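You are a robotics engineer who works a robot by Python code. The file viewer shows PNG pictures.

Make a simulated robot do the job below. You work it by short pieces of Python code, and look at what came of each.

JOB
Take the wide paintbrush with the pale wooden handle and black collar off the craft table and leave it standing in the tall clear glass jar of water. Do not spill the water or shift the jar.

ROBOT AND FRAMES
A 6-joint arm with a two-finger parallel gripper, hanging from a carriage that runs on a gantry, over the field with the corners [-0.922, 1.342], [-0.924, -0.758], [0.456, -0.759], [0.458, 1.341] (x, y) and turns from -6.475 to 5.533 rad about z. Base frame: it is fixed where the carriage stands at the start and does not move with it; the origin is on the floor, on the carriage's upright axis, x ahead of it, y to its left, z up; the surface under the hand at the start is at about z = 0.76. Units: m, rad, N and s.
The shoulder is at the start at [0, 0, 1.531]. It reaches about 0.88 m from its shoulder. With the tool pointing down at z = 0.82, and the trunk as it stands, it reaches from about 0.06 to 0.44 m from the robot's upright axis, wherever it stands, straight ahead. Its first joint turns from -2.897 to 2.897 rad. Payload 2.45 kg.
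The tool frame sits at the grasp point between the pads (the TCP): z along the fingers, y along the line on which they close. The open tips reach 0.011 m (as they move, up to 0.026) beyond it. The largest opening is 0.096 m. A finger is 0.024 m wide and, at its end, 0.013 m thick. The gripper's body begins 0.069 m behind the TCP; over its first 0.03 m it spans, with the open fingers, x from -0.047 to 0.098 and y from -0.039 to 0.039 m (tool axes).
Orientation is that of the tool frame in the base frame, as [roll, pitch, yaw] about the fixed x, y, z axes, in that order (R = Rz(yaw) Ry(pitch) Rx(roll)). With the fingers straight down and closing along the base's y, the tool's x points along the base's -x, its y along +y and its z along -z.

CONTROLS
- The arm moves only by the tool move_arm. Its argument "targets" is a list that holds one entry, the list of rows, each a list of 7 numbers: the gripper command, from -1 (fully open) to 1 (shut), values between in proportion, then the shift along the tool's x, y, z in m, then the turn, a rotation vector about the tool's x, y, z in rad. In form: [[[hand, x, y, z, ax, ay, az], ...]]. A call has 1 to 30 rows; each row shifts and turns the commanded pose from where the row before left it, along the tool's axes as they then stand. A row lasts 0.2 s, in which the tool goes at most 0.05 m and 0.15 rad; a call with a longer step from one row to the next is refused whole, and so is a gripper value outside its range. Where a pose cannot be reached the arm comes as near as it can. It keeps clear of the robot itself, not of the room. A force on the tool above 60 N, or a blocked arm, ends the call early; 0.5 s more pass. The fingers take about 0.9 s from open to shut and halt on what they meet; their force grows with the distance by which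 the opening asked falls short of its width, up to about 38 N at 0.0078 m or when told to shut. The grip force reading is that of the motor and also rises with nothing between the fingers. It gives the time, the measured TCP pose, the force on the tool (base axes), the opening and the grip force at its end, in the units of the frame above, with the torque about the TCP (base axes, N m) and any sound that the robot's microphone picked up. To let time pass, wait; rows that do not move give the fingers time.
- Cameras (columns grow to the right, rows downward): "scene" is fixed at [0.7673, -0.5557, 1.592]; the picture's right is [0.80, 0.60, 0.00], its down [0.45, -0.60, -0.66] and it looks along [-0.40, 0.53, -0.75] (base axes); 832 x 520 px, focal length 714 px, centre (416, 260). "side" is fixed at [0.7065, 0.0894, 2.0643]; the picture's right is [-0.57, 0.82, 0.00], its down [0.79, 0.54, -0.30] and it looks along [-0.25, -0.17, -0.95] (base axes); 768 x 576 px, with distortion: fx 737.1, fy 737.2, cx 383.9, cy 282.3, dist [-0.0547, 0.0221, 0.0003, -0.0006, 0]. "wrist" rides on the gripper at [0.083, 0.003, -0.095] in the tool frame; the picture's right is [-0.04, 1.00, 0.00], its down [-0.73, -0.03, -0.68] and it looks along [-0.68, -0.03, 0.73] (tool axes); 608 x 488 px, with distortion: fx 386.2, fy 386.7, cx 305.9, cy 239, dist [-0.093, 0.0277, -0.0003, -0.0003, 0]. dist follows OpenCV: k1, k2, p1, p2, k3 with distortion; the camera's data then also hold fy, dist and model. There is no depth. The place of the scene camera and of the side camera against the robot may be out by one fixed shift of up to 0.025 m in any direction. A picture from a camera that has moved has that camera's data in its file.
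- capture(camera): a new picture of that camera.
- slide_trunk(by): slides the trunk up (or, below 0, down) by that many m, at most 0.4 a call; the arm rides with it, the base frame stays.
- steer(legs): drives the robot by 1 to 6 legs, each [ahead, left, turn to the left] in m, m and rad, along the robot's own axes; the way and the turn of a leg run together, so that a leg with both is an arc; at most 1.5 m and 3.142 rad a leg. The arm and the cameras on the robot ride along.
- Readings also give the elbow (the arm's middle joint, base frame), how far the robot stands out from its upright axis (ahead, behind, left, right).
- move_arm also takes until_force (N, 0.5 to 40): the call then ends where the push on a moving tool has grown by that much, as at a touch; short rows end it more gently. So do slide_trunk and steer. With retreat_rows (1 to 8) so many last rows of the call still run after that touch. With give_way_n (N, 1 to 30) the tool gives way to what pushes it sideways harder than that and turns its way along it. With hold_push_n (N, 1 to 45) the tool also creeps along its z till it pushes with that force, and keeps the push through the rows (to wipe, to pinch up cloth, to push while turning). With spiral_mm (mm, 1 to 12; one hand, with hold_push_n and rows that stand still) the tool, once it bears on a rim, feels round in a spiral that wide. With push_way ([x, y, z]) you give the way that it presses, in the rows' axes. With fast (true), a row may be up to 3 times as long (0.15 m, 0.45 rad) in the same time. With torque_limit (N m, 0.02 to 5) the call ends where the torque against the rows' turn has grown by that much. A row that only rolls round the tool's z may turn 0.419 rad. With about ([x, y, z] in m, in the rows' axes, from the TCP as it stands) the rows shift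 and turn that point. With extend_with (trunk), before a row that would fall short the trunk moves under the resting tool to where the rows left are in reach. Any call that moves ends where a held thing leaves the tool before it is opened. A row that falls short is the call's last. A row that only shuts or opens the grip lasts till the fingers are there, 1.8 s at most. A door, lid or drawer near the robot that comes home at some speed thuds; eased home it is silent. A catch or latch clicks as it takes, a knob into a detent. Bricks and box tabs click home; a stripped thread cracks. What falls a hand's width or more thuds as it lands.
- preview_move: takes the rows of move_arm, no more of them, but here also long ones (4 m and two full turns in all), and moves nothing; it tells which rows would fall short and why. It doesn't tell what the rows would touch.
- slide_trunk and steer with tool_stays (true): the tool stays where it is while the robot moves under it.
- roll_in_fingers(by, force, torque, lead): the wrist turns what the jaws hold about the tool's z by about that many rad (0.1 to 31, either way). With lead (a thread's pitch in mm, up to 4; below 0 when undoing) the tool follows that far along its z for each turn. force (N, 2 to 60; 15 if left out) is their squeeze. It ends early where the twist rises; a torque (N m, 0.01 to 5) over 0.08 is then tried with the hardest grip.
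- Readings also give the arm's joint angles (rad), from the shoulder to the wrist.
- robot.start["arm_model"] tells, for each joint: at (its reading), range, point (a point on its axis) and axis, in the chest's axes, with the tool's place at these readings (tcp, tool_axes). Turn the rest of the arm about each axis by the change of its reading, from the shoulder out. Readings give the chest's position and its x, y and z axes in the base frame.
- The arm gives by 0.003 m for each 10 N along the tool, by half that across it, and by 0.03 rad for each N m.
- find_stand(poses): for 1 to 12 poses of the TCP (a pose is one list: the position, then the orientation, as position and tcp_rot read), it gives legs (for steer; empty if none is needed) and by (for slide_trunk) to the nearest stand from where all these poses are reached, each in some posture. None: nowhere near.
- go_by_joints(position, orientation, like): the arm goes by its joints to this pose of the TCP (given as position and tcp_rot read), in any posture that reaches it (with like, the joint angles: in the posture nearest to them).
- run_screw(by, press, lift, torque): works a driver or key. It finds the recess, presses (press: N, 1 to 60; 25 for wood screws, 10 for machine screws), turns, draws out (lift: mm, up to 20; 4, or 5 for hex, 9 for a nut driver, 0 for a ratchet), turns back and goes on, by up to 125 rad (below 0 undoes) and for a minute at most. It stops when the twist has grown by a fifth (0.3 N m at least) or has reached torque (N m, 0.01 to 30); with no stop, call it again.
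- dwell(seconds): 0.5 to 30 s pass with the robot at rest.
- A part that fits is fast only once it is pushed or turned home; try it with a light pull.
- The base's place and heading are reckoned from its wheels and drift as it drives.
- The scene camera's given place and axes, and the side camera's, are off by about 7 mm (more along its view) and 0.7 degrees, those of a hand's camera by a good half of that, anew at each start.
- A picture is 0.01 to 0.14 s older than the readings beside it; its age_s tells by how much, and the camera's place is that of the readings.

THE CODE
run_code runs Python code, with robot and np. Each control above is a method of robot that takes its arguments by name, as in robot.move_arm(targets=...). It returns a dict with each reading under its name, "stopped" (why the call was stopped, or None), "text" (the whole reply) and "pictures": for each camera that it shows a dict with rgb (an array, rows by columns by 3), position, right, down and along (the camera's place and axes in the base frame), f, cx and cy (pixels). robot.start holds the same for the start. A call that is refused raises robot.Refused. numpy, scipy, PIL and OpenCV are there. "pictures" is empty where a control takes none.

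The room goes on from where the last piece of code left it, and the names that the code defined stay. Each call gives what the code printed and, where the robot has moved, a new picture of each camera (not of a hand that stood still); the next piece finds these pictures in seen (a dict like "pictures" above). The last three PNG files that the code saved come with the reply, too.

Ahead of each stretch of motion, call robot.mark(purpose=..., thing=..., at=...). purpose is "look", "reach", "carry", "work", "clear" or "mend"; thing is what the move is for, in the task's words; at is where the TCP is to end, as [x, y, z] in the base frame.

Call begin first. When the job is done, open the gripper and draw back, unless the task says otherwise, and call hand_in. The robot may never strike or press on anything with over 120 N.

Request:
begin()

```text
The code runs in /workdir/runs/start0.
time_s: 0.0
position: [0.2565, -0.3914, 1.0977]
tcp_rot: [-3.141, 0.002, 3.141]
ft_force: [-0.3, -0.4, 0.2]
ft_torque: [-0.01, 0.01, 0.01]
opening: 0.0959
grip_force: 0.1
joint angles: [0.993, 0.419, 0.0, 1.593, 0.0, -2.011, -0.993]
elbow: [0.0979, -0.1484, 1.2236]
trunk travel left (down, up): [-0.485, 0.117]
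robot x, y, heading: [0.001, -0.0037, 0.006]
stands out: [0.308, 0.095, 0.105, 0.462]
chest position: [-0.0009, -0.0005, 1.532]
chest axes: [[1.0, 0.0, 0.0], [0.0, 1.0, 0.0], [0.0, 0.0, 1.0]]
at 0 s; pictures: scene, wrist, side
```

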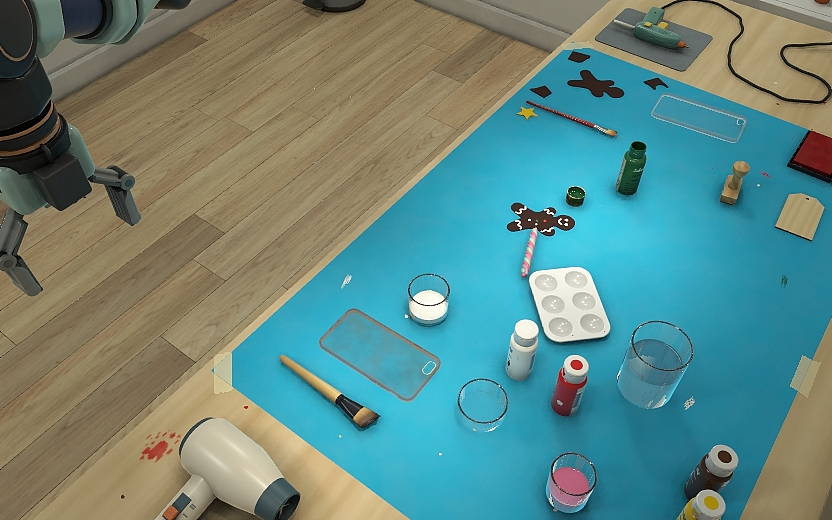

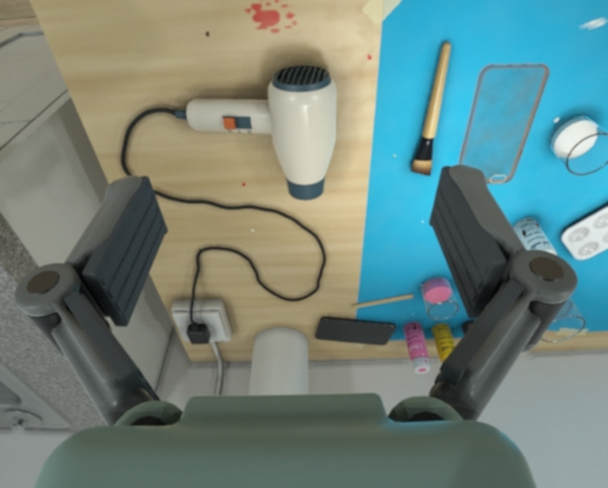

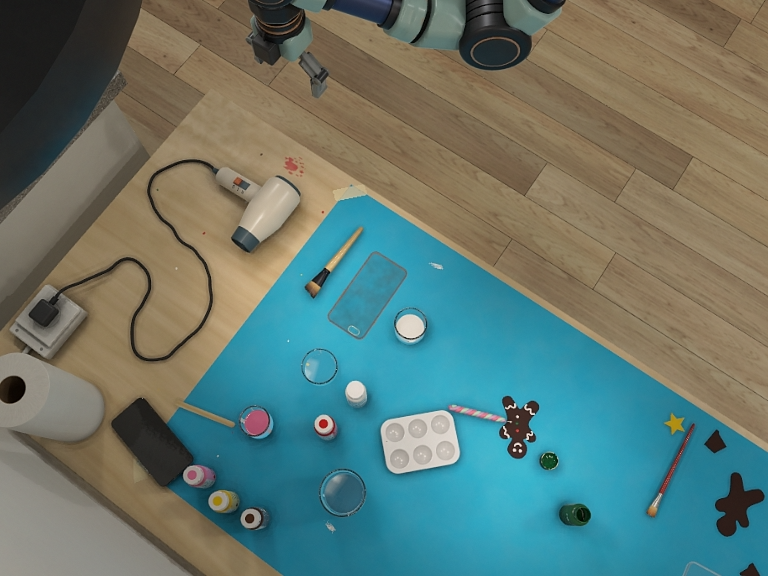

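```python
import cv2
from PIL import Image
S=robot.start
for k,v in S.items():
    if k not in('pictures','text'): print(k,v)
P0=S['pictures']
for c,p in P0.items():
    print(c,{k:v for k,v in p.items() if k!='rgb'})
def crop(p,x0,y0,x1,y1,s,name):
    im=Image.fromarray(p['rgb'][y0:y1,x0:x1]).resize(((x1-x0)*s,(y1-y0)*s),Image.BICUBIC)
    im.save(name)
crop(P0['scene'],260,330,420,450,6,'a.png')
crop(P0['scene'],590,300,720,430,7,'b.png')
crop(P0['side'],280,210,400,310,8,'c.png')
```

```text
stopped None
time_s 0.0
position [0.2565, -0.3914, 1.0977]
tcp_rot [-3.141, 0.002, 3.141]
ft_force [-0.3, -0.4, 0.2]
ft_torque [-0.01, 0.01, 0.01]
opening 0.0959
grip_force 0.1
joint angles [0.993, 0.419, 0.0, 1.593, 0.0, -2.011, -0.993]
elbow [0.0979, -0.1484, 1.2236]
trunk travel left (down, up) [-0.485, 0.117]
robot x, y, heading [0.001, -0.0037, 0.006]
stands out [0.308, 0.095, 0.105, 0.462]
chest position [-0.0009, -0.0005, 1.532]
chest axes [[1.0, 0.0, 0.0], [0.0, 1.0, 0.0], [0.0, 0.0, 1.0]]
arm_model {'at': [0.99274, 0.41905, 0.0, 1.59331, 0.0, -2.0101, -0.99274], 'range': [[-2.86234, 2.86234], [-1.15192, 2.16421], [0.0, 0.0], [0.03491, 2.56563], [-2.86234, 2.86234], [-2.00713, 0.95993], [-3.00197, 3.00197]], 'point': [[0.0, 0.0, 0.1009], [0.0, 0.0, 0.0], [0.0236, -0.0362, -0.097], [0.0969, -0.1486, -0.3085], [0.1535, -0.2353, -0.2999], [0.2556, -0.3918, -0.2115], [0.2557, -0.3919, -0.2815]], 'axis': [[0.0, 0.0, -1.0], [-0.8375, -0.5464, 0.0], [0.0, 0.0, 0.0], [-0.8375, -0.5464, 0.0], [0.494, -0.7572, 0.4275], [-0.8375, -0.5464, 0.0], [0.0013, -0.0021, -1.0]], 'slides': [False, False, False, False, False, False, False], 'tcp': [0.2559, -0.3922, -0.4331], 'tool_axes': [[-1.0, 0.0, -0.0013], [0.0, 1.0, -0.0021], [0.0013, -0.0021, -1.0]]}
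scene {'position': array([ 0.7673, -0.5557,  1.592 ]), 'right': array([0.8012, 0.5984, 0.    ]), 'down': array([ 0.447 , -0.5985, -0.6649]), 'along': array([-0.3979,  0.5327, -0.747 ]), 'f': 714.3, 'cx': 416.0, 'cy': 260.0, 'age_s': 0.024}
wrist {'position': array([ 0.1726, -0.3895,  1.1919]), 'right': array([ 0.0396,  0.9992, -0.0026]), 'down': array([ 0.733 , -0.0273,  0.6798]), 'along': array([ 0.6792, -0.0288, -0.7334]), 'f': 386.2, 'cx': 305.9, 'cy': 239.0, 'fy': 386.7, 'dist': array([-0.093 ,  0.0277, -0.0003, -0.0003,  0.    ]), 'model': 'radial', 'age_s': 0.03}
side {'position': array([0.7065, 0.0894, 2.0643]), 'right': array([-0.5662,  0.8242,  0.    ]), 'down': array([ 0.7858,  0.5398, -0.3019]), 'along': array([-0.2488, -0.1709, -0.9533]), 'f': 737.1, 'cx': 383.9, 'cy': 282.3, 'fy': 737.2, 'dist': array([-0.0547,  0.0221,  0.0003, -0.0006,  0.    ]), 'model': 'radial', 'age_s': 0.02}
at 0 s; pictures: a.png, b.png, c.png
```

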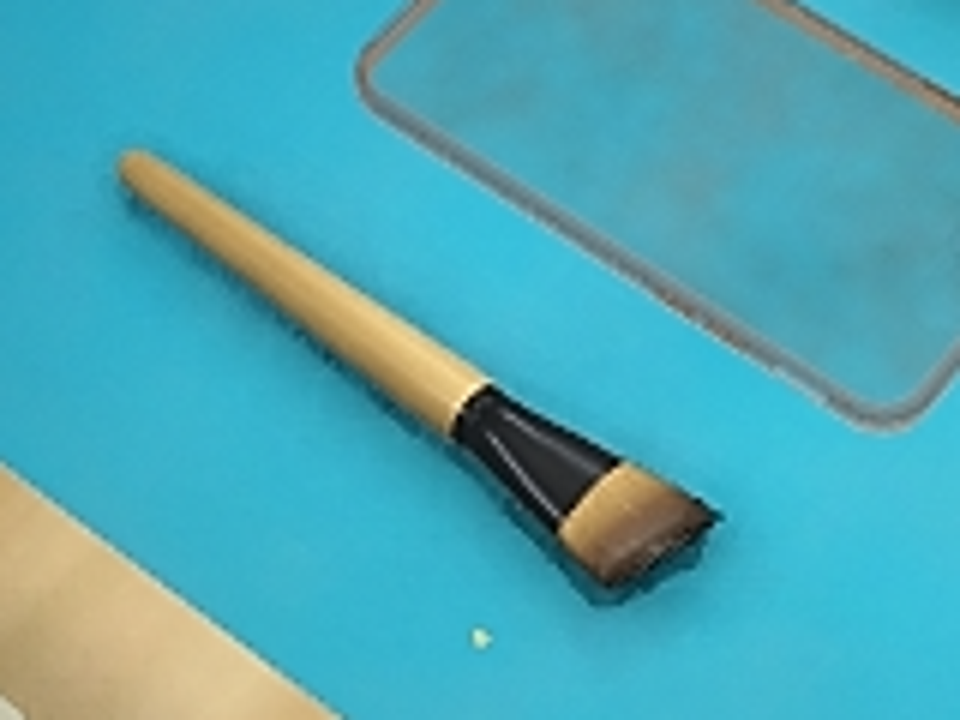

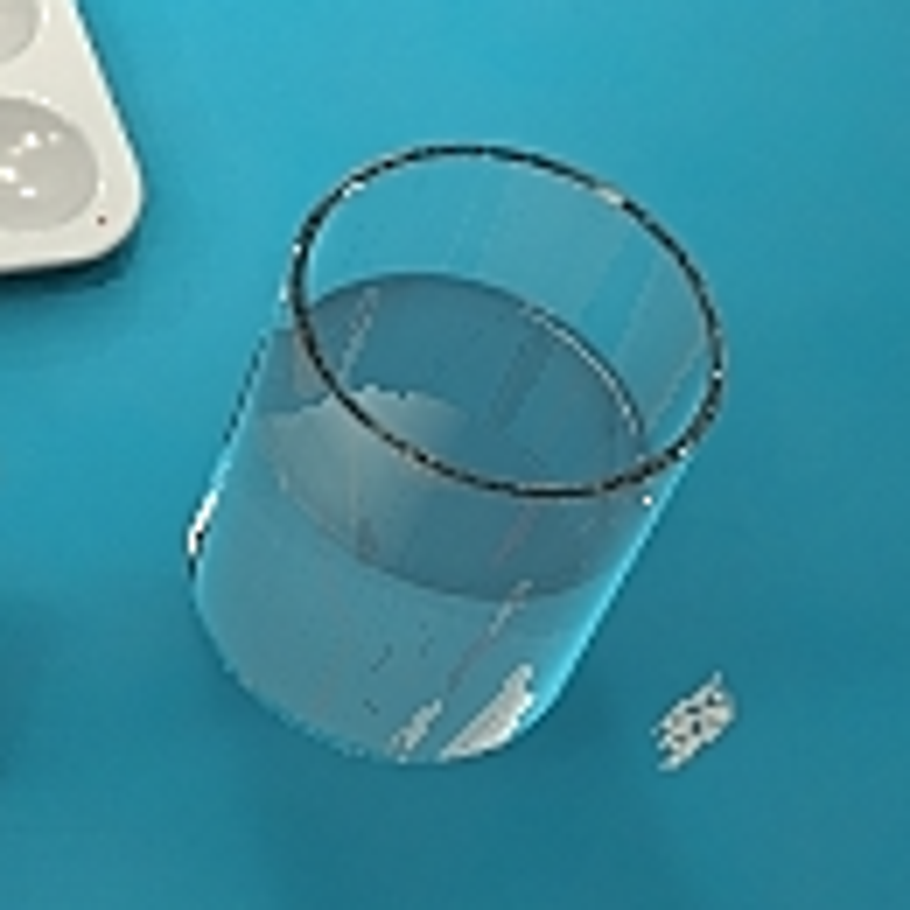

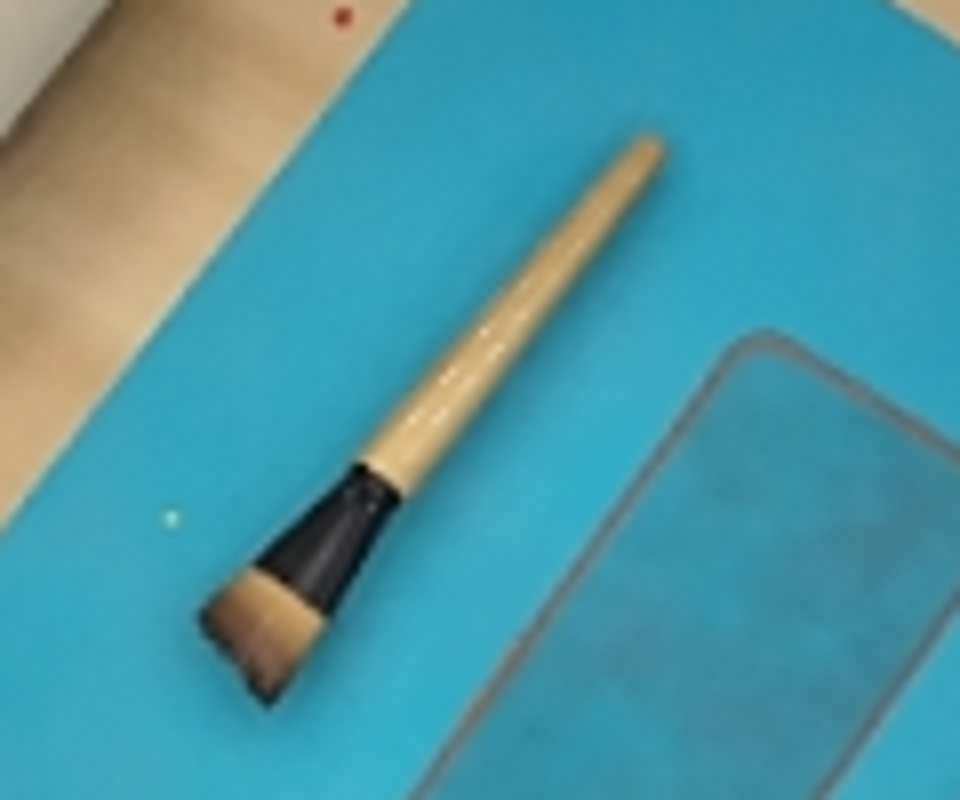

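```python
crop(P0['side'],305,455,385,535,10,'a.png')
crop(P0['wrist'],380,20,500,200,5,'b.png')
crop(P0['wrist'],480,100,608,360,4,'c.png')
```

```text
at 0 s; pictures: a.png, b.png, c.png
```

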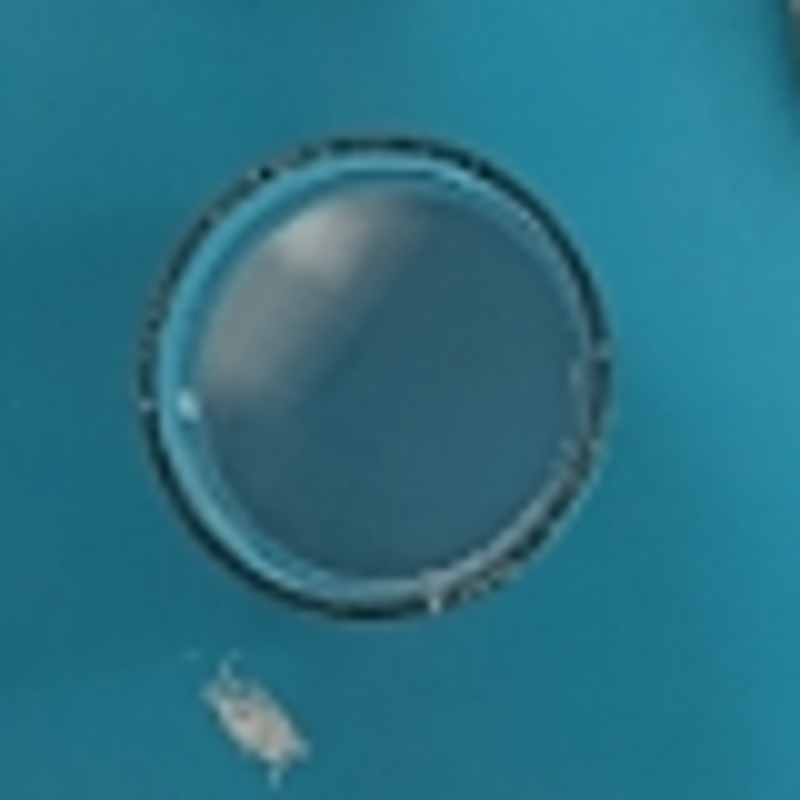

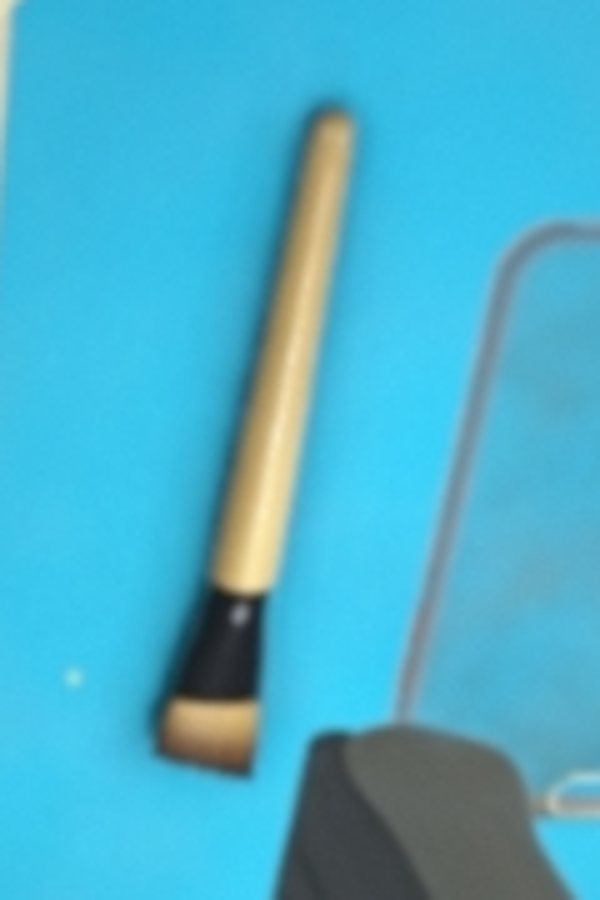

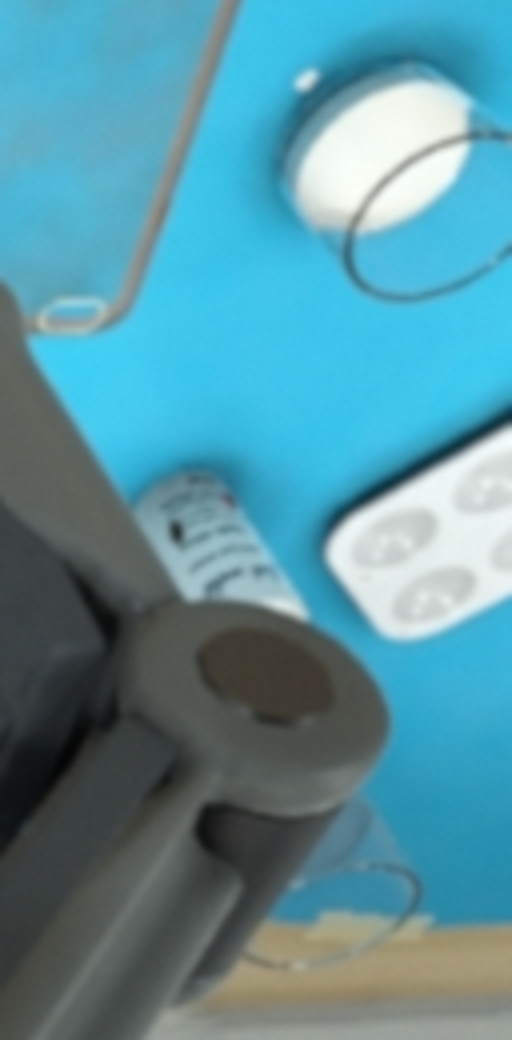

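```python
from scipy.spatial.transform import Rotation as Rot
from scipy.optimize import least_squares
np.set_printoptions(precision=4,suppress=True)
def KD(p):
    return np.array([[p['f'],0,p['cx']],[0,p.get('fy',p['f']),p['cy']],[0,0,1.]]), np.array(p.get('dist',np.zeros(5)),float)
def Rc(p): return np.array([p['right'],p['down'],p['along']],float)
def ray(p,uv):
    K,D=KD(p)
    n=cv2.undistortPoints(np.array([[uv]],float),K,D)[0,0]
    d=Rc(p).T@np.array([n[0],n[1],1]); return np.array(p['position'],float),d/np.linalg.norm(d)
def proj(p,X):
    K,D=KD(p); X=np.atleast_2d(X).astype(float)
    Xc=(X-p['position'])@Rc(p).T
    return cv2.projectPoints(Xc,np.zeros(3),np.zeros(3),K,D)[0][:,0]
def onz(p,uv,z):
    o,d=ray(p,uv); return o+d*(z-o[2])/d[2]
def tri(obs):
    A=np.zeros((3,3));b=np.zeros(3)
    for p,uv in obs:
        o,d=ray(p,uv);M=np.eye(3)-np.outer(d,d);A+=M;b+=M@o
    X=np.linalg.solve(A,b)
    return X,[float(np.round(np.linalg.norm(np.cross(X-ray(p,uv)[0],ray(p,uv)[1])),4)) for p,uv in obs]
F={'end':[(280.3,356.7),(362.1,226.9),(446.6,41)],
'collar':[(338.7,398.3),(327.6,270),(428.6,138.4)],
'speck':[(340.2,436.2),(301.4,274.9),(394.6,155.6)],
'bp':[(380.3,416),(313.5,298.5),(430.4,175.6)],
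'bm':[(360.8,428),(304.75,287.5),(411.4,171)],
'red':[(246.5,407.5),(323.5,212.1),(369.5,57.5)]}
cs=['scene','side','wrist']
for k,v in F.items():
    print(k,'all',*tri([(P0[c],u) for c,u in zip(cs,v)]),'fixed',*tri([(P0[c],u) for c,u in zip(cs[:2],v[:2])]))
    print('   on z .76',[onz(P0[c],u,.76) for c,u in zip(cs,v)])
print('rim',tri([(P0['scene'],(590+508/7,300+321/7)),(P0['side'],(305+37.6,455+37.9))]))
crop(P0['scene'],100,330,300,520,5,'a.png')
crop(P0['side'],230,130,400,300,5,'b.png')
crop(P0['wrist'],180,0,420,200,4,'c.png')
```

```text
end all [ 0.2946 -0.2382  0.7716] [0.0133, 0.0072, 0.012] fixed [ 0.3061 -0.2337  0.7965] [0.0039, 0.0039]
   on z .76 [array([ 0.2806, -0.2197,  0.76  ]), array([ 0.2985, -0.2412,  0.76  ]), array([ 0.2932, -0.2464,  0.76  ])]
collar all [ 0.4034 -0.2408  0.7769] [0.0126, 0.0061, 0.0117] fixed [ 0.4109 -0.2362  0.799 ] [0.0039, 0.0039]
   on z .76 [array([ 0.3891, -0.2212,  0.76  ]), array([ 0.4057, -0.2447,  0.76  ]), array([ 0.4081, -0.2473,  0.76  ])]
speck all [ 0.4348 -0.2771  0.7647] [0.0132, 0.0073, 0.0117] fixed [ 0.4436 -0.2721  0.7907] [0.004, 0.004]
   on z .76 [array([ 0.427, -0.262,  0.76 ]), array([ 0.4412, -0.2793,  0.76  ]), array([ 0.4316, -0.2873,  0.76  ])]
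bp all [ 0.4611 -0.2286  0.7735] [0.0138, 0.0069, 0.0116] fixed [ 0.4692 -0.2249  0.8004] [0.0038, 0.0038]
   on z .76 [array([ 0.4499, -0.2087,  0.76  ]), array([ 0.4654, -0.2337,  0.76  ]), array([ 0.4635, -0.2356,  0.76  ])]
bm all [ 0.4526 -0.2553  0.7735] [0.0129, 0.0074, 0.0111] fixed [ 0.4603 -0.251   0.7981] [0.0046, 0.0046]
   on z .76 [array([ 0.4406, -0.2373,  0.76  ]), array([ 0.4575, -0.2596,  0.76  ]), array([ 0.4555, -0.2623,  0.76  ])]
red all [ 0.3107 -0.318   0.7678] [0.0112, 0.0067, 0.011] fixed [ 0.3207 -0.3122  0.7888] [0.0034, 0.0034]
   on z .76 [array([ 0.3009, -0.3044,  0.76  ]), array([ 0.3153, -0.3196,  0.76  ]), array([ 0.3087, -0.3273,  0.76  ])]
rim (array([0.7127, 0.0181, 0.8814]), [0.0035, 0.0035])
at 0 s; pictures: a.png, b.png, c.png
```

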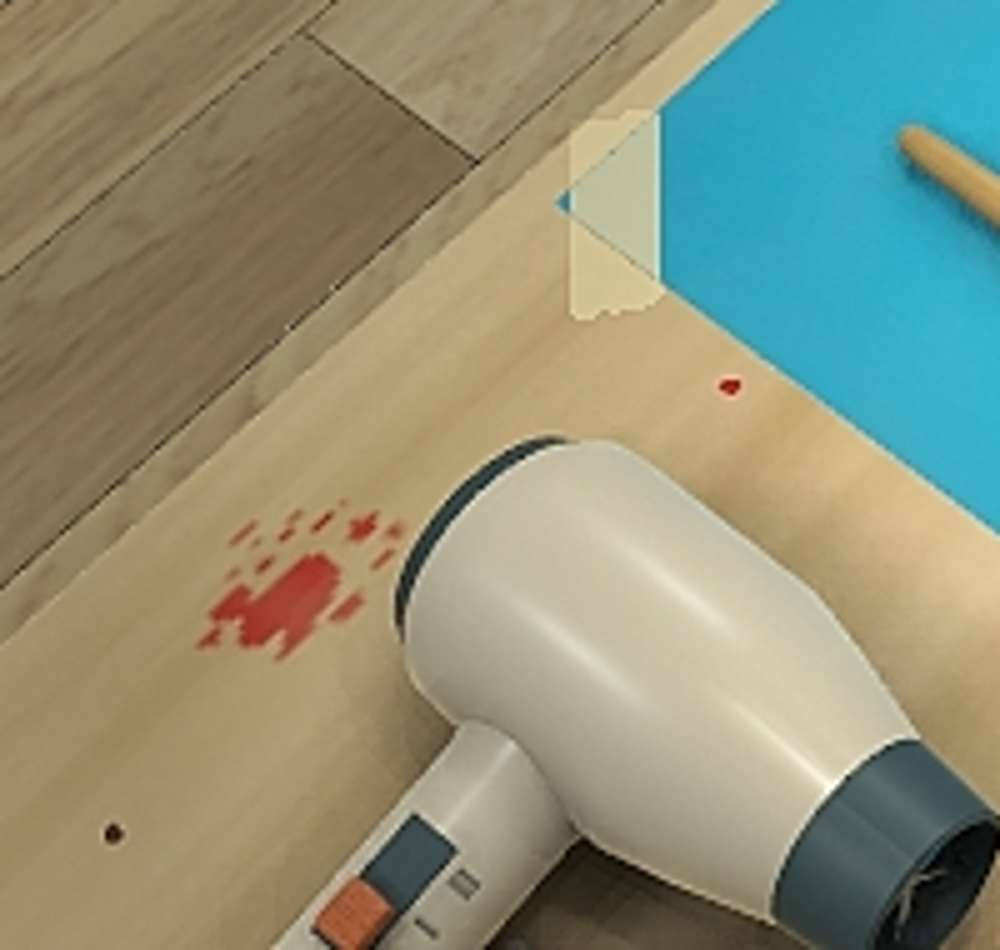

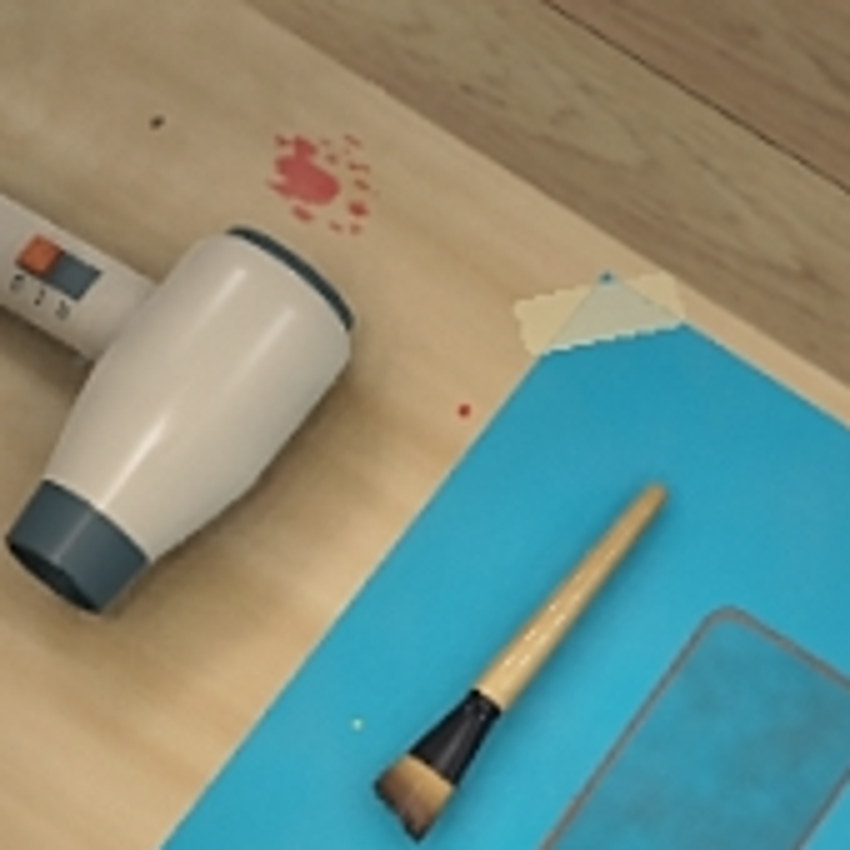

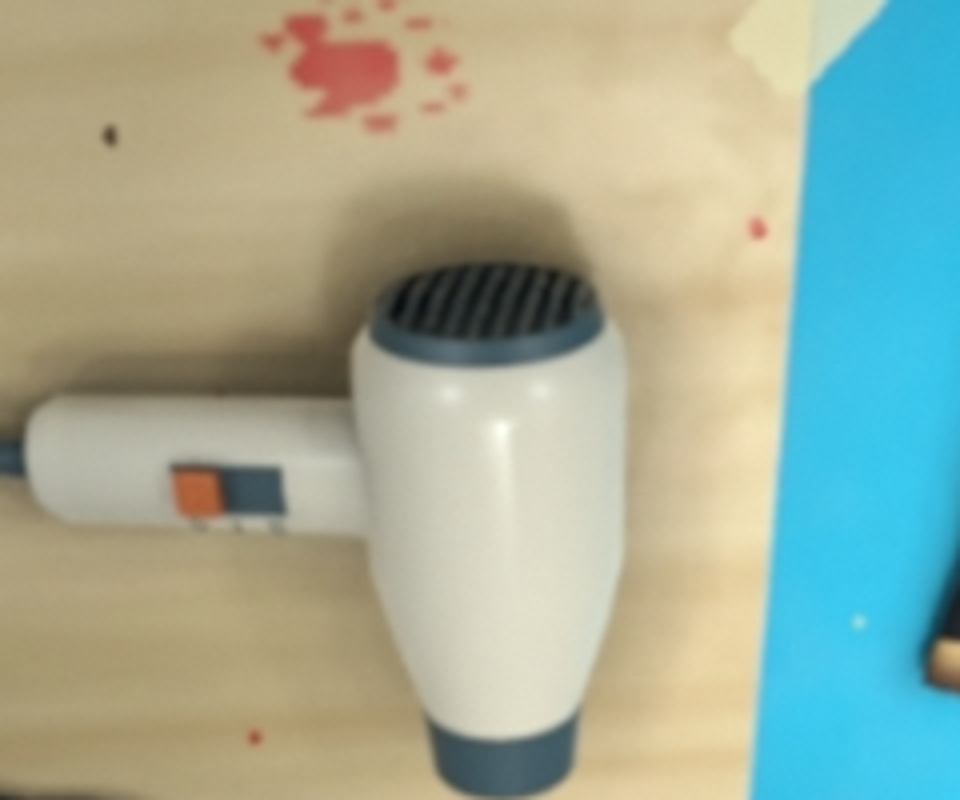

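```python
F['red']=[(100+730/5,330+386/5),(230+464/5,130+410/5),(180+758/4,229/4)]
F['black']=[(100+113/5,330+834/5),(230+157/5,130+122/5),(180+110/4,135/4)]
F['splat']=[(100+363/5,330+526/5),(230+358/5,130+209/5),(180+441/4,62/4)]
F['tape']=[(100+663/5,330+285/5),(230+540/5,130+354/5),(180+810/4,86/4)]
F['switch']=[(100+352/5,330+912/5),(230+38/5,130+254/5),(180+197/4,494/4)]
F['wsp']=[(406.3,316.8),None,(480+307/4,100+80/4)]
F['rim']=[(590+508/7,300+321/7),(342.6,492.9),None]
F['smear']=[(590+697/7,300+722/7),(305+25.5,455+72.2),None]
F['star']=[(527,113),(675.5,424),None]
F['rtip']=[(527.5,101.5),(694,424),None]
F['smear2']=[(346.5,281.5),(436.3,266),(593,24)]
flat=['speck','red','black','splat','tape','wsp','smear','smear2','star']
OBS=[(k,c,P0[c],u) for k,v in F.items() for c,u in zip(cs,v) if u is not None]
def adj(p,c,cam):
    q=dict(p);R=Rc(p);d=cam[c]
    q['position']=np.array(p['position'])+R.T@d[:3]+(cam['sh'] if c!='wrist' else 0)
    R2=Rot.from_rotvec(d[3:]).as_matrix()@R
    q['right'],q['down'],q['along']=R2
    return q
def BA(OBS,zprior=(0.76,0.006)):
    names=sorted({o[0] for o in OBS})
    X0=np.array([tri([(o[2],o[3]) for o in OBS if o[0]==n])[0] for n in names])
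    def un(x): return {'scene':x[:6],'side':x[6:12],'wrist':x[12:18],'sh':x[18:21]},x[21],dict(zip(names,x[22:].reshape(-1,3)))
    def res(x):
        cam,zt,X=un(x);r=[]
        for k,c,p,u in OBS: r+=list((proj(adj(p,c,cam),X[k])[0]-u)/0.6)
        for c,s in(('scene',1),('side',1),('wrist',.55)):
            r+=list(cam[c][:3]/(np.array([.004,.004,.007])*s))+list(cam[c][3:]/(.008*s))
        r+=list(cam['sh']/.013)+[(zt-zprior[0])/zprior[1]]
        r+=[(X[k][2]-zt)/.001 for k in flat if k in X]
        return np.array(r)
    s=least_squares(res,np.r_[np.zeros(21),.76,X0.ravel()],loss='soft_l1',f_scale=2,x_scale=.01)
    cov=np.linalg.inv(s.jac.T@s.jac);sd=np.sqrt(np.diag(cov))
    cam,zt,X=un(s.x)
    print('cost',s.cost,'zt',zt,sd[21],cam)
    for i,n in enumerate(names): print(n,X[n],sd[22+3*i:25+3*i],[round(float(np.linalg.norm(proj(adj(p,c,cam),X[k])[0]-u)),1) for k,c,p,u in OBS if k==n])
    return cam,zt,X
cam,zt,X=BA(OBS)
AM=S['arm_model']
def FK(q):
    T=np.eye(4);Ts=[]
    for i in range(7):
        ax=np.array(AM['axis'][i],float);pt=np.array(AM['point'][i])
        M=np.eye(4)
        if np.linalg.norm(ax)>0:
            M[:3,:3]=Rot.from_rotvec(ax/np.linalg.norm(ax)*(q[i]-AM['at'][i])).as_matrix();M[:3,3]=pt-M[:3,:3]@pt
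        T=T@M;Ts.append((T@np.r_[pt,1])[:3])
    return (T@np.r_[AM['tcp'],1])[:3],T[:3,:3]@np.array(AM['tool_axes']).T,Ts
def IK(p,R,chest,q0):
    idx=[0,1,3,4,5,6]
    def f(x):
        q=np.zeros(7);q[idx]=x;a,b,_=FK(q)
        return np.r_[a+chest-p,0.3*Rot.from_matrix(b@R.T).as_rotvec()]
    s=least_squares(f,np.array(q0)[idx]);q=np.zeros(7);q[idx]=s.x
    return q,np.linalg.norm(s.fun)
def Rtool(psi,phi):
    h=np.array([np.cos(psi),np.sin(psi),0]);k=np.array([0,0,1.])
    z=np.sin(phi)*h-np.cos(phi)*k;x=-np.cos(phi)*h-np.sin(phi)*k
    return np.array([x,np.cross(z,x),z]).T
d=np.radians
for dz in(-.15,-.2,-.25):
  for psi in(-120,-135,-150,120,135):
    ch=np.array([0,0,1.532+dz]);q=np.array(AM['at'])
    pg=np.array([.325,-.245,.79]);q,e=IK(pg,Rtool(0,d(15)),ch,q);qs=[q];es=[e]
    h=np.array([np.cos(d(psi)),np.sin(d(psi)),0])
    pa=np.array([.70,.015,1.02])-.04*h;pe=np.array([.70,.015,.90])-.03*h
    p1=pg+[0,0,.1]
    for t in np.linspace(0,1,15):
        q,e=IK(p1+(pa-p1)*t,Rtool(d(psi)*t,d(15-68*t)),ch,q);qs.append(q);es.append(e)
    q,e=IK(pe,Rtool(d(psi),d(-53)),ch,q);qs.append(q);es.append(e)
    qs=np.array(qs);print(dz,psi,round(max(es),4),'end',qs[-1].round(2),'min',qs.min(0).round(2),'max',qs.max(0).round(2))
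```

```text
cost 8.276926414202975 zt 0.758410027131741 0.004074375642801087 {'scene': array([ 0.0002,  0.0019,  0.0027,  0.0084,  0.0024, -0.0034]), 'side': array([ 0.0003, -0.0012, -0.0011, -0.0031, -0.0031, -0.0005]), 'wrist': array([ 0.0002,  0.0005, -0.0011, -0.0004, -0.0019, -0.001 ]), 'sh': array([-0.0035, -0.0091, -0.0142])}
black [ 0.2775 -0.4969  0.7582] [0.0035 0.003  0.0042] [0.1, 0.1, 0.1]
bm [ 0.4504 -0.2633  0.7677] [0.004  0.0032 0.0042] [0.6, 0.5, 0.3]
bp [ 0.4589 -0.2366  0.7676] [0.004  0.0033 0.0042] [0.2, 0.3, 0.2]
collar [ 0.4018 -0.2491  0.7707] [0.0038 0.0032 0.0041] [0.4, 1.2, 0.4]
end [ 0.2925 -0.2453  0.7623] [0.0035 0.0031 0.0042] [0.3, 0.3, 0.2]
red [ 0.3087 -0.3258  0.7584] [0.0035 0.0029 0.0041] [0.1, 0.1, 0.1]
rim [0.7069 0.0087 0.851 ] [0.0054 0.0046 0.004 ] [0.0, 0.0]
rtip [0.2674 0.4451 0.7617] [0.0048 0.008  0.0052] [0.3, 0.2]
smear [0.7643 0.019  0.7587] [0.0057 0.0048 0.0041] [0.2, 0.3]
smear2 [ 0.2771 -0.0891  0.7582] [0.0036 0.0039 0.0041] [0.3, 0.3, 0.3]
speck [ 0.4329 -0.2848  0.7583] [0.0039 0.0031 0.0041] [0.2, 0.1, 0.3]
splat [ 0.2639 -0.4089  0.7589] [0.0035 0.0028 0.0042] [0.2, 0.2, 0.2]
star [0.2838 0.4184 0.7584] [0.0047 0.0075 0.0042] [0.3, 0.3]
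switch [ 0.36   -0.4805  0.8011] [0.0036 0.003  0.004 ] [0.2, 0.3, 0.2]
tape [ 0.273  -0.3148  0.7584] [0.0035 0.0029 0.0041] [0.3, 0.4, 0.4]
wsp [ 0.3868 -0.0874  0.7581] [0.0039 0.004  0.0042] [0.2, 0.1]
-0.15 -120 0.0545 end [ 0.16  0.96  0.    0.22  1.02 -0.97  1.46] min [ 0.16  0.06  0.    0.22 -0.   -2.02 -0.75] max [ 0.74  1.14  0.    1.85  1.02 -0.97  1.61]
-0.15 -135 0.0306 end [ 0.14  0.94  0.    0.22  1.05 -0.78  1.6 ] min [ 0.13  0.06  0.    0.22 -0.   -2.01 -0.75] max [ 0.74  1.04  0.    1.85  1.05 -0.78  1.97]
-0.15 -150 0.0103 end [ 0.1   0.92  0.    0.22  1.03 -0.56  1.79] min [ 0.09  0.06  0.    0.22 -0.   -1.99 -0.75] max [ 0.74  0.92  0.    1.85  1.03 -0.56  2.35]
-0.15 120 0.0586 end [-0.21  0.96  0.    0.22 -1.01 -1.   -1.44] min [-0.21  0.06  0.    0.22 -1.01 -1.97 -1.58] max [ 0.74  1.14  0.    1.85  0.18 -1.   -0.7 ]
-0.15 135 0.0343 end [-0.18  0.94  0.    0.22 -1.04 -0.81 -1.57] min [-0.18  0.06  0.    0.22 -1.04 -1.96 -1.9 ] max [ 0.74  0.97  0.    1.85  0.18 -0.81 -0.7 ]
-0.2 -120 0.0348 end [ 0.17  1.02  0.    0.22  0.99 -1.04  1.51] min [ 0.16  0.06  0.    0.22 -0.   -2.16 -0.72] max [ 0.74  1.21  0.    1.96  0.99 -1.04  1.67]
-0.2 -135 0.0093 end [ 0.14  1.01  0.    0.22  1.   -0.85  1.67] min [ 0.13  0.06  0.    0.22 -0.   -2.14 -0.72] max [ 0.74  1.01  0.    1.96  1.   -0.85  2.12]
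-0.2 -150 0.0 end [ 0.1   0.8   0.    0.63  0.75 -0.76  2.14] min [ 0.09  0.06  0.    0.63 -0.   -2.13 -0.72] max [ 0.74  0.89  0.    1.96  0.75 -0.76  2.45]
-0.2 120 0.0392 end [-0.21  1.03  0.    0.22 -0.99 -1.07 -1.49] min [-0.21  0.06  0.    0.22 -0.99 -2.11 -1.64] max [ 0.74  1.2   0.    1.96  0.19 -1.07 -0.67]
-0.2 135 0.0133 end [-0.19  1.01  0.    0.22 -1.   -0.88 -1.64] min [-0.19  0.06  0.    0.22 -1.   -2.1  -2.06] max [ 0.74  1.01  0.    1.96  0.19 -0.88 -0.67]
-0.25 -120 0.0179 end [ 0.17  1.09  0.    0.22  0.97 -1.11  1.57] min [ 0.16  0.08  0.    0.22 -0.   -2.29 -0.7 ] max [ 0.74  1.16  0.    2.06  0.97 -1.11  1.88]
-0.25 -135 0.0 end [ 0.15  0.91  0.    0.57  0.85 -1.02  1.92] min [ 0.13  0.08  0.    0.57 -0.   -2.27 -0.7 ] max [ 0.74  1.01  0.    2.06  0.85 -1.02  2.22]
-0.25 -150 0.0 end [ 0.1   0.76  0.    0.88  0.63 -0.92  2.32] min [ 0.09  0.08  0.    0.88 -0.   -2.26 -0.7 ] max [ 0.74  0.93  0.    2.06  0.66 -0.92  2.52]
-0.25 120 0.0225 end [-0.22  1.1   0.    0.22 -0.96 -1.14 -1.55] min [-0.22  0.08  0.    0.22 -0.96 -2.24 -1.8 ] max [ 0.74  1.17  0.    2.06  0.2  -1.14 -0.63]
-0.25 135 0.0 end [-0.2   0.96  0.    0.48 -0.89 -1.03 -1.84] min [-0.2   0.08  0.    0.48 -0.89 -2.24 -2.17] max [ 0.74  0.96  0.    2.06  0.2  -1.03 -0.63]
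at 0 s; pictures: none, as the robot has not moved
```

```python
A={c:adj(P0[c],c,cam) for c in cs}
pts=[(305+14.8,455+39),(305+60.2,455+37),(305+38,455+14.5),(305+37,455+61.2)]
rp=np.array([onz(A['side'],u,.851) for u in pts]);print('rim dia',np.linalg.norm(rp[0]-rp[1]),np.linalg.norm(rp[2]-rp[3]))
for n,a,b in[('white',(526.5,327),(355.5,391)),('red',(576.5,365),(324,425)),('emptyglass',(483,401),(320,365.5)),('whitecup',(429,291),(410.5,324.5)),('pink',(573,474),(255,421.5)),('brown',(723.5,456),(251,519)),('green',(639,146),(583,516))]:
    print(n,tri([(A['scene'],a),(A['side'],b)]))
print('case',[onz(A['side'],u,.765) for u in[(372,253),(329,318)]])
def sm(t): t=np.clip(t,0,1);return t*t*(3-2*t)
def bez(P,t):
    P=[np.array(p,float) for p in P]
    while len(P)>1:P=[a+(b-a)*t for a,b in zip(P,P[1:])]
    return P[0]
def carry(pg,a,psi0,psi,pa,phiE,n=60):
    out=[]
    for t in np.linspace(0,1,n+1):
        p=bez([pg,pg+[0,0,.14],pg*.45+pa*.55+[0,0,.12],pa],t)
        out.append((p,Rtool(psi0+(psi-psi0)*sm((t-.08)/.92),a+(phiE-a)*sm((t-.3)/.7))))
    return out
for dz in(-.2,-.23,-.26):
  for a in (15,20):
   for psi in(140,150,160):
    ch=np.array([0,0,1.532+dz]);q=np.array(AM['at'])
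    h=np.array([np.cos(d(psi)),np.sin(d(psi)),0]);J=np.array([.707,.009,0])
    pa=J+[0,0,1.01]-.045*h;pe=J+[0,0,.90]-.035*h
    path=carry(np.array([.325,-.246,.787]),d(a),0,d(psi),pa,d(a-70),20)+[(pe,Rtool(d(psi),d(a-66)))]
    qs=[];es=[]
    for p,R in path: q,e=IK(p,R,ch,q);qs.append(q);es.append(e)
    qs=np.array(qs);print(dz,a,psi,round(max(es),4),'end',qs[-1].round(2),'min',qs.min(0).round(2),'max',qs.max(0).round(2))
```

```text
rim dia 0.07142625558241099 0.07121433409393134
white (array([ 0.562 , -0.0671,  0.8537]), [0.0017, 0.0017])
red (array([ 0.6366, -0.0775,  0.8504]), [0.0007, 0.0007])
emptyglass (array([ 0.5553, -0.1513,  0.7865]), [0.0009, 0.0009])
whitecup (array([ 0.4077, -0.0608,  0.8046]), [0.0008, 0.0008])
pink (array([ 0.6953, -0.1812,  0.81  ]), [0.0005, 0.0005])
brown (array([ 0.8198, -0.0862,  0.8505]), [0.0004, 0.0004])
green (array([0.5223, 0.3403, 0.8495]), [0.0013, 0.0013])
case [array([ 0.3258, -0.2001,  0.765 ]), array([ 0.4723, -0.1931,  0.765 ])]
-0.2 15 140 0.0127 end [-0.16  1.02  0.    0.22 -0.93 -0.79 -1.77] min [-0.16  0.06  0.    0.22 -0.93 -2.13 -2.25] max [ 0.74  1.02  0.    1.86  0.24 -0.79 -0.69]
-0.2 15 150 0.0 end [-0.13  0.97  0.    0.3  -0.84 -0.69 -1.98] min [-0.13  0.06  0.    0.3  -0.84 -2.13 -2.44] max [ 0.74  0.97  0.    1.86  0.24 -0.69 -0.69]
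-0.2 15 160 0.0 end [-0.1   0.83  0.    0.6  -0.57 -0.67 -2.38] min [-0.1   0.06  0.    0.6  -0.57 -2.13 -2.64] max [ 0.74  0.83  0.    1.85  0.25 -0.67 -0.69]
-0.2 20 140 0.0141 end [-0.14  1.04  0.    0.22 -0.8  -0.82 -1.88] min [-0.14  0.02  0.    0.22 -0.8  -2.12 -2.29] max [ 0.78  1.04  0.    1.89  0.32 -0.82 -0.72]
-0.2 20 150 0.0022 end [-0.12  1.04  0.    0.22 -0.73 -0.7  -2.07] min [-0.12  0.02  0.    0.22 -0.73 -2.12 -2.47] max [ 0.78  1.04  0.    1.88  0.33 -0.7  -0.72]
-0.2 20 160 0.0 end [-0.09  0.89  0.    0.53 -0.48 -0.72 -2.46] min [-0.09  0.02  0.    0.53 -0.48 -2.12 -2.67] max [ 0.78  0.89  0.    1.88  0.33 -0.72 -0.72]
-0.23 15 140 0.0016 end [-0.16  1.06  0.    0.22 -0.91 -0.84 -1.81] min [-0.16  0.07  0.    0.22 -0.91 -2.21 -2.3 ] max [ 0.74  1.06  0.    1.92  0.25 -0.84 -0.67]
-0.23 15 150 0.0 end [-0.13  0.87  0.    0.62 -0.69 -0.84 -2.19] min [-0.13  0.07  0.    0.62 -0.69 -2.21 -2.48] max [ 0.74  0.87  0.    1.92  0.25 -0.84 -0.67]
-0.23 15 160 0.0 end [-0.1   0.79  0.    0.77 -0.49 -0.79 -2.49] min [-0.1   0.07  0.    0.77 -0.49 -2.21 -2.68] max [ 0.74  0.8   0.    1.92  0.26 -0.79 -0.67]
-0.23 20 140 0.0036 end [-0.14  1.09  0.    0.22 -0.78 -0.87 -1.92] min [-0.14  0.03  0.    0.22 -0.78 -2.2  -2.34] max [ 0.78  1.09  0.    1.95  0.34 -0.87 -0.7 ]
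-0.23 20 150 0.0 end [-0.12  0.92  0.    0.56 -0.59 -0.88 -2.26] min [-0.12  0.03  0.    0.56 -0.59 -2.2  -2.51] max [ 0.78  0.92  0.    1.95  0.34 -0.88 -0.7 ]
-0.23 20 160 0.0 end [-0.09  0.84  0.    0.71 -0.42 -0.85 -2.54] min [-0.09  0.03  0.    0.71 -0.42 -2.2  -2.71] max [ 0.78  0.85  0.    1.95  0.35 -0.85 -0.7 ]
-0.26 15 140 0.0 end [-0.16  0.95  0.    0.56 -0.78 -0.99 -2.02] min [-0.16  0.09  0.    0.56 -0.78 -2.28 -2.35] max [ 0.74  0.95  0.    1.98  0.26 -0.99 -0.66]
-0.26 15 150 0.0 end [-0.13  0.84  0.    0.77 -0.63 -0.94 -2.29] min [-0.13  0.09  0.    0.77 -0.63 -2.28 -2.52] max [ 0.74  0.87  0.    1.98  0.27 -0.94 -0.66]
-0.26 15 160 0.0 end [-0.1   0.78  0.    0.89 -0.45 -0.88 -2.55] min [-0.1   0.09  0.    0.89 -0.46 -2.28 -2.71] max [ 0.74  0.83  0.    1.98  0.27 -0.88 -0.66]
-0.26 20 140 0.0 end [-0.14  1.    0.    0.5  -0.68 -1.02 -2.08] min [-0.14  0.05  0.    0.5  -0.68 -2.27 -2.38] max [ 0.78  1.    0.    2.01  0.35 -1.02 -0.67]
-0.26 20 150 0.0 end [-0.12  0.89  0.    0.72 -0.54 -0.99 -2.35] min [-0.12  0.05  0.    0.72 -0.54 -2.27 -2.55] max [ 0.78  0.92  0.    2.01  0.36 -0.99 -0.67]
-0.26 20 160 0.0 end [-0.09  0.83  0.    0.84 -0.38 -0.95 -2.6 ] min [-0.09  0.05  0.    0.84 -0.4  -2.28 -2.73] max [ 0.78  0.88  0.    2.01  0.37 -0.95 -0.67]
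at 0 s; pictures: none, as the robot has not moved
```

```python
def pose(r): return np.array(r['position'],float),Rot.from_euler('xyz',r['tcp_rot']).as_matrix()
def rows(p,R,path):
    out=[]
    for p2,R2,g in path:
        out.append([float(g),*map(float,R.T@(p2-p)),*map(float,Rot.from_matrix(R.T@R2).as_rotvec())]);p,R=p2,R2
    return out
def G(w): return 1-2*w/.096
def slerp(R0,R1,t): return R0@Rot.from_rotvec(Rot.from_matrix(R0.T@R1).as_rotvec()*t).as_matrix()
def show(r): print({k:r[k] for k in('stopped','time_s','position','tcp_rot','ft_force','ft_torque','opening','grip_force','joint angles') if k in r})
a=d(15);psi=d(155);h=np.array([np.cos(psi),np.sin(psi),0]);J=np.array([.707,.009,0])
ch=np.array([0,0,1.532-.13]);q=np.array(AM['at']);qs=[];es=[]
for p,R in carry(np.array([.317,-.246,.788]),a,0,psi,J+[0,0,1.025]-.02*h,a-d(72),24):
    q,e=IK(p,R,ch,q);qs.append(q);es.append(e)
qs=np.array(qs);print(max(es),qs.min(0),qs.max(0),qs[-1])
qe,e=IK(J+[0,0,.90]-.025*h,Rtool(psi,a-d(63)),ch-[0,0,.11],q);print(qe,e)
ok=max(es)<1e-4 and e<1e-4 and qs[:,5].min()>-1.99
print(ok)
if ok:
    psi0=np.arctan2(X['collar'][1]-X['end'][1],X['collar'][0]-X['end'][0])
    Rg=Rtool(psi0,a);pg=np.array([.317,-.2463,.788]);pre=pg-.05*Rg[:,2]
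    robot.mark(purpose='reach',thing='wide paintbrush',at=pre.tolist())
    r=robot.slide_trunk(by=-.13);show(r)
    W1=robot.capture(camera='wrist')['pictures']['wrist']
    p,R=pose(r);n=8
    path=[]
    for i in range(1,n+1):
        t=i/n;s=.5*t+.5*sm(t)
        path.append((bez([p,pre-.09*Rg[:,2],pre],s),slerp(R,Rg,s),-1+(G(.03)+1)*min(1,t*1.2)))
    r=robot.move_arm(targets=[rows(p,R,path)]);show(r)
```

```text
5.307221265118712e-09 [-0.1411  0.0475  0.      0.9582 -0.6479 -1.9751 -2.4328] [ 0.7585  0.7012  0.      1.7171  0.2326 -0.8611 -0.7427] [-0.1411  0.7012  0.      0.9582 -0.6479 -0.8611 -2.3424]
[-0.1166  0.7987  0.      0.8164 -0.5107 -0.9249 -2.4246] 1.228433292443252e-13
True
{'stopped': None, 'time_s': 2.1, 'position': [0.2563, -0.3916, 0.9687], 'tcp_rot': [-3.141, 0.002, 3.141], 'ft_force': [0.7, -0.3, 0.3], 'ft_torque': [0.03, -0.01, 0.0], 'opening': 0.0959, 'grip_force': 0.1, 'joint angles': [0.993, 0.421, 0.0, 1.595, 0.0, -2.012, -0.993]}
{'stopped': None, 'time_s': 4.3, 'position': [0.3041, -0.2478, 0.8352], 'tcp_rot': [-3.14, 0.26, 3.11], 'ft_force': [0.4, 0.1, 0.3], 'ft_torque': [0.0, 0.0, 0.01], 'opening': 0.0294, 'grip_force': 0.1, 'joint angles': [0.784, 0.016, 0.0, 1.681, 0.176, -1.504, -0.745]}
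at 4 s; pictures: scene, wrist, side
```

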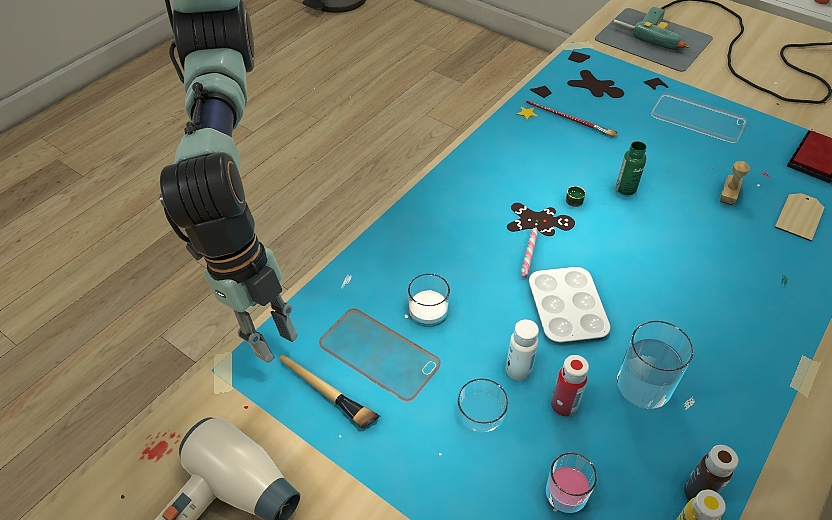

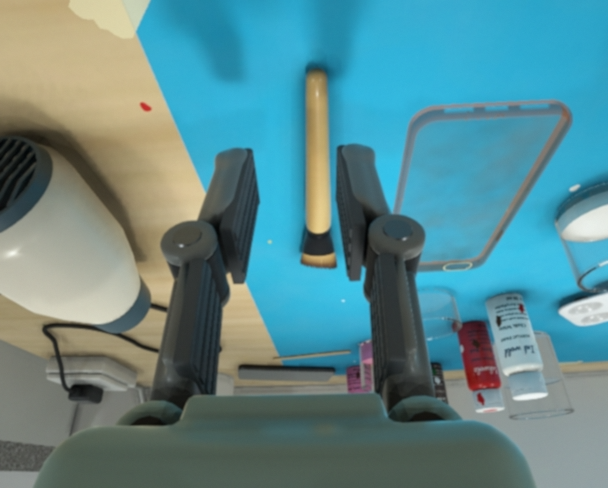

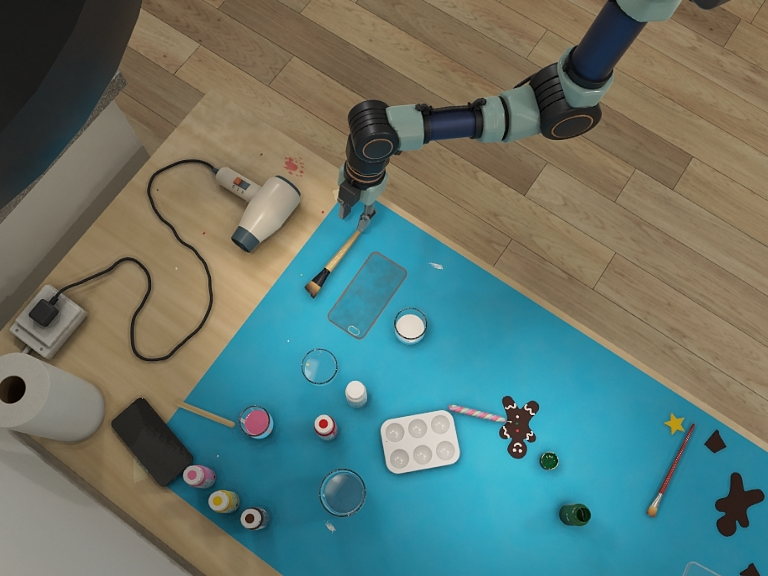

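```python
P2=dict(seen);r2=r
crop(P2['wrist'],120,20,400,320,4,'a.png')
crop(W1,150,0,608,260,3,'b.png')
crop(P2['scene'],215,280,335,400,8,'c.png')
Wa=adj(P2['wrist'],'wrist',cam);W1a=adj(W1,'wrist',cam)
for k in X: print(k,proj(Wa,X[k])[0].round(1),proj(W1a,X[k])[0].round(1))
print(W1['position'],P2['wrist']['position'])
```

```text
black [-272.2   76.1] [174.5  77.6]
bm [297.7 264.7] [435.3 237.7]
bp [333.7 268.4] [458.5 242.7]
collar [313.3 231.2] [459.9 202.3]
end [307.6  67.4] [490.9  87. ]
red [138.8 107.8] [388.4 106.2]
rim [540.5 416.2] [604.1 406.9]
rtip [180988.9 -30200.8] [4034.4 -478.7]
smear [510.9 353.8] [563.8 367.4]
smear2 [709.1   6.8] [683.4  64.5]
speck [265.9 242.9] [415.8 219.8]
splat [-104.1   35.9] [283.9  53.9]
star [ 66209.9 -10576.1] [2921.4 -246.5]
switch [-93.7 254.4] [205.5 193.2]
tape [128.   32.8] [406.9  61.8]
wsp [571.5 189.1] [618.3 178.6]
[ 0.1732 -0.3892  1.0624] [ 0.199  -0.241   0.9047]
at 4 s; pictures: a.png, b.png, c.png
```

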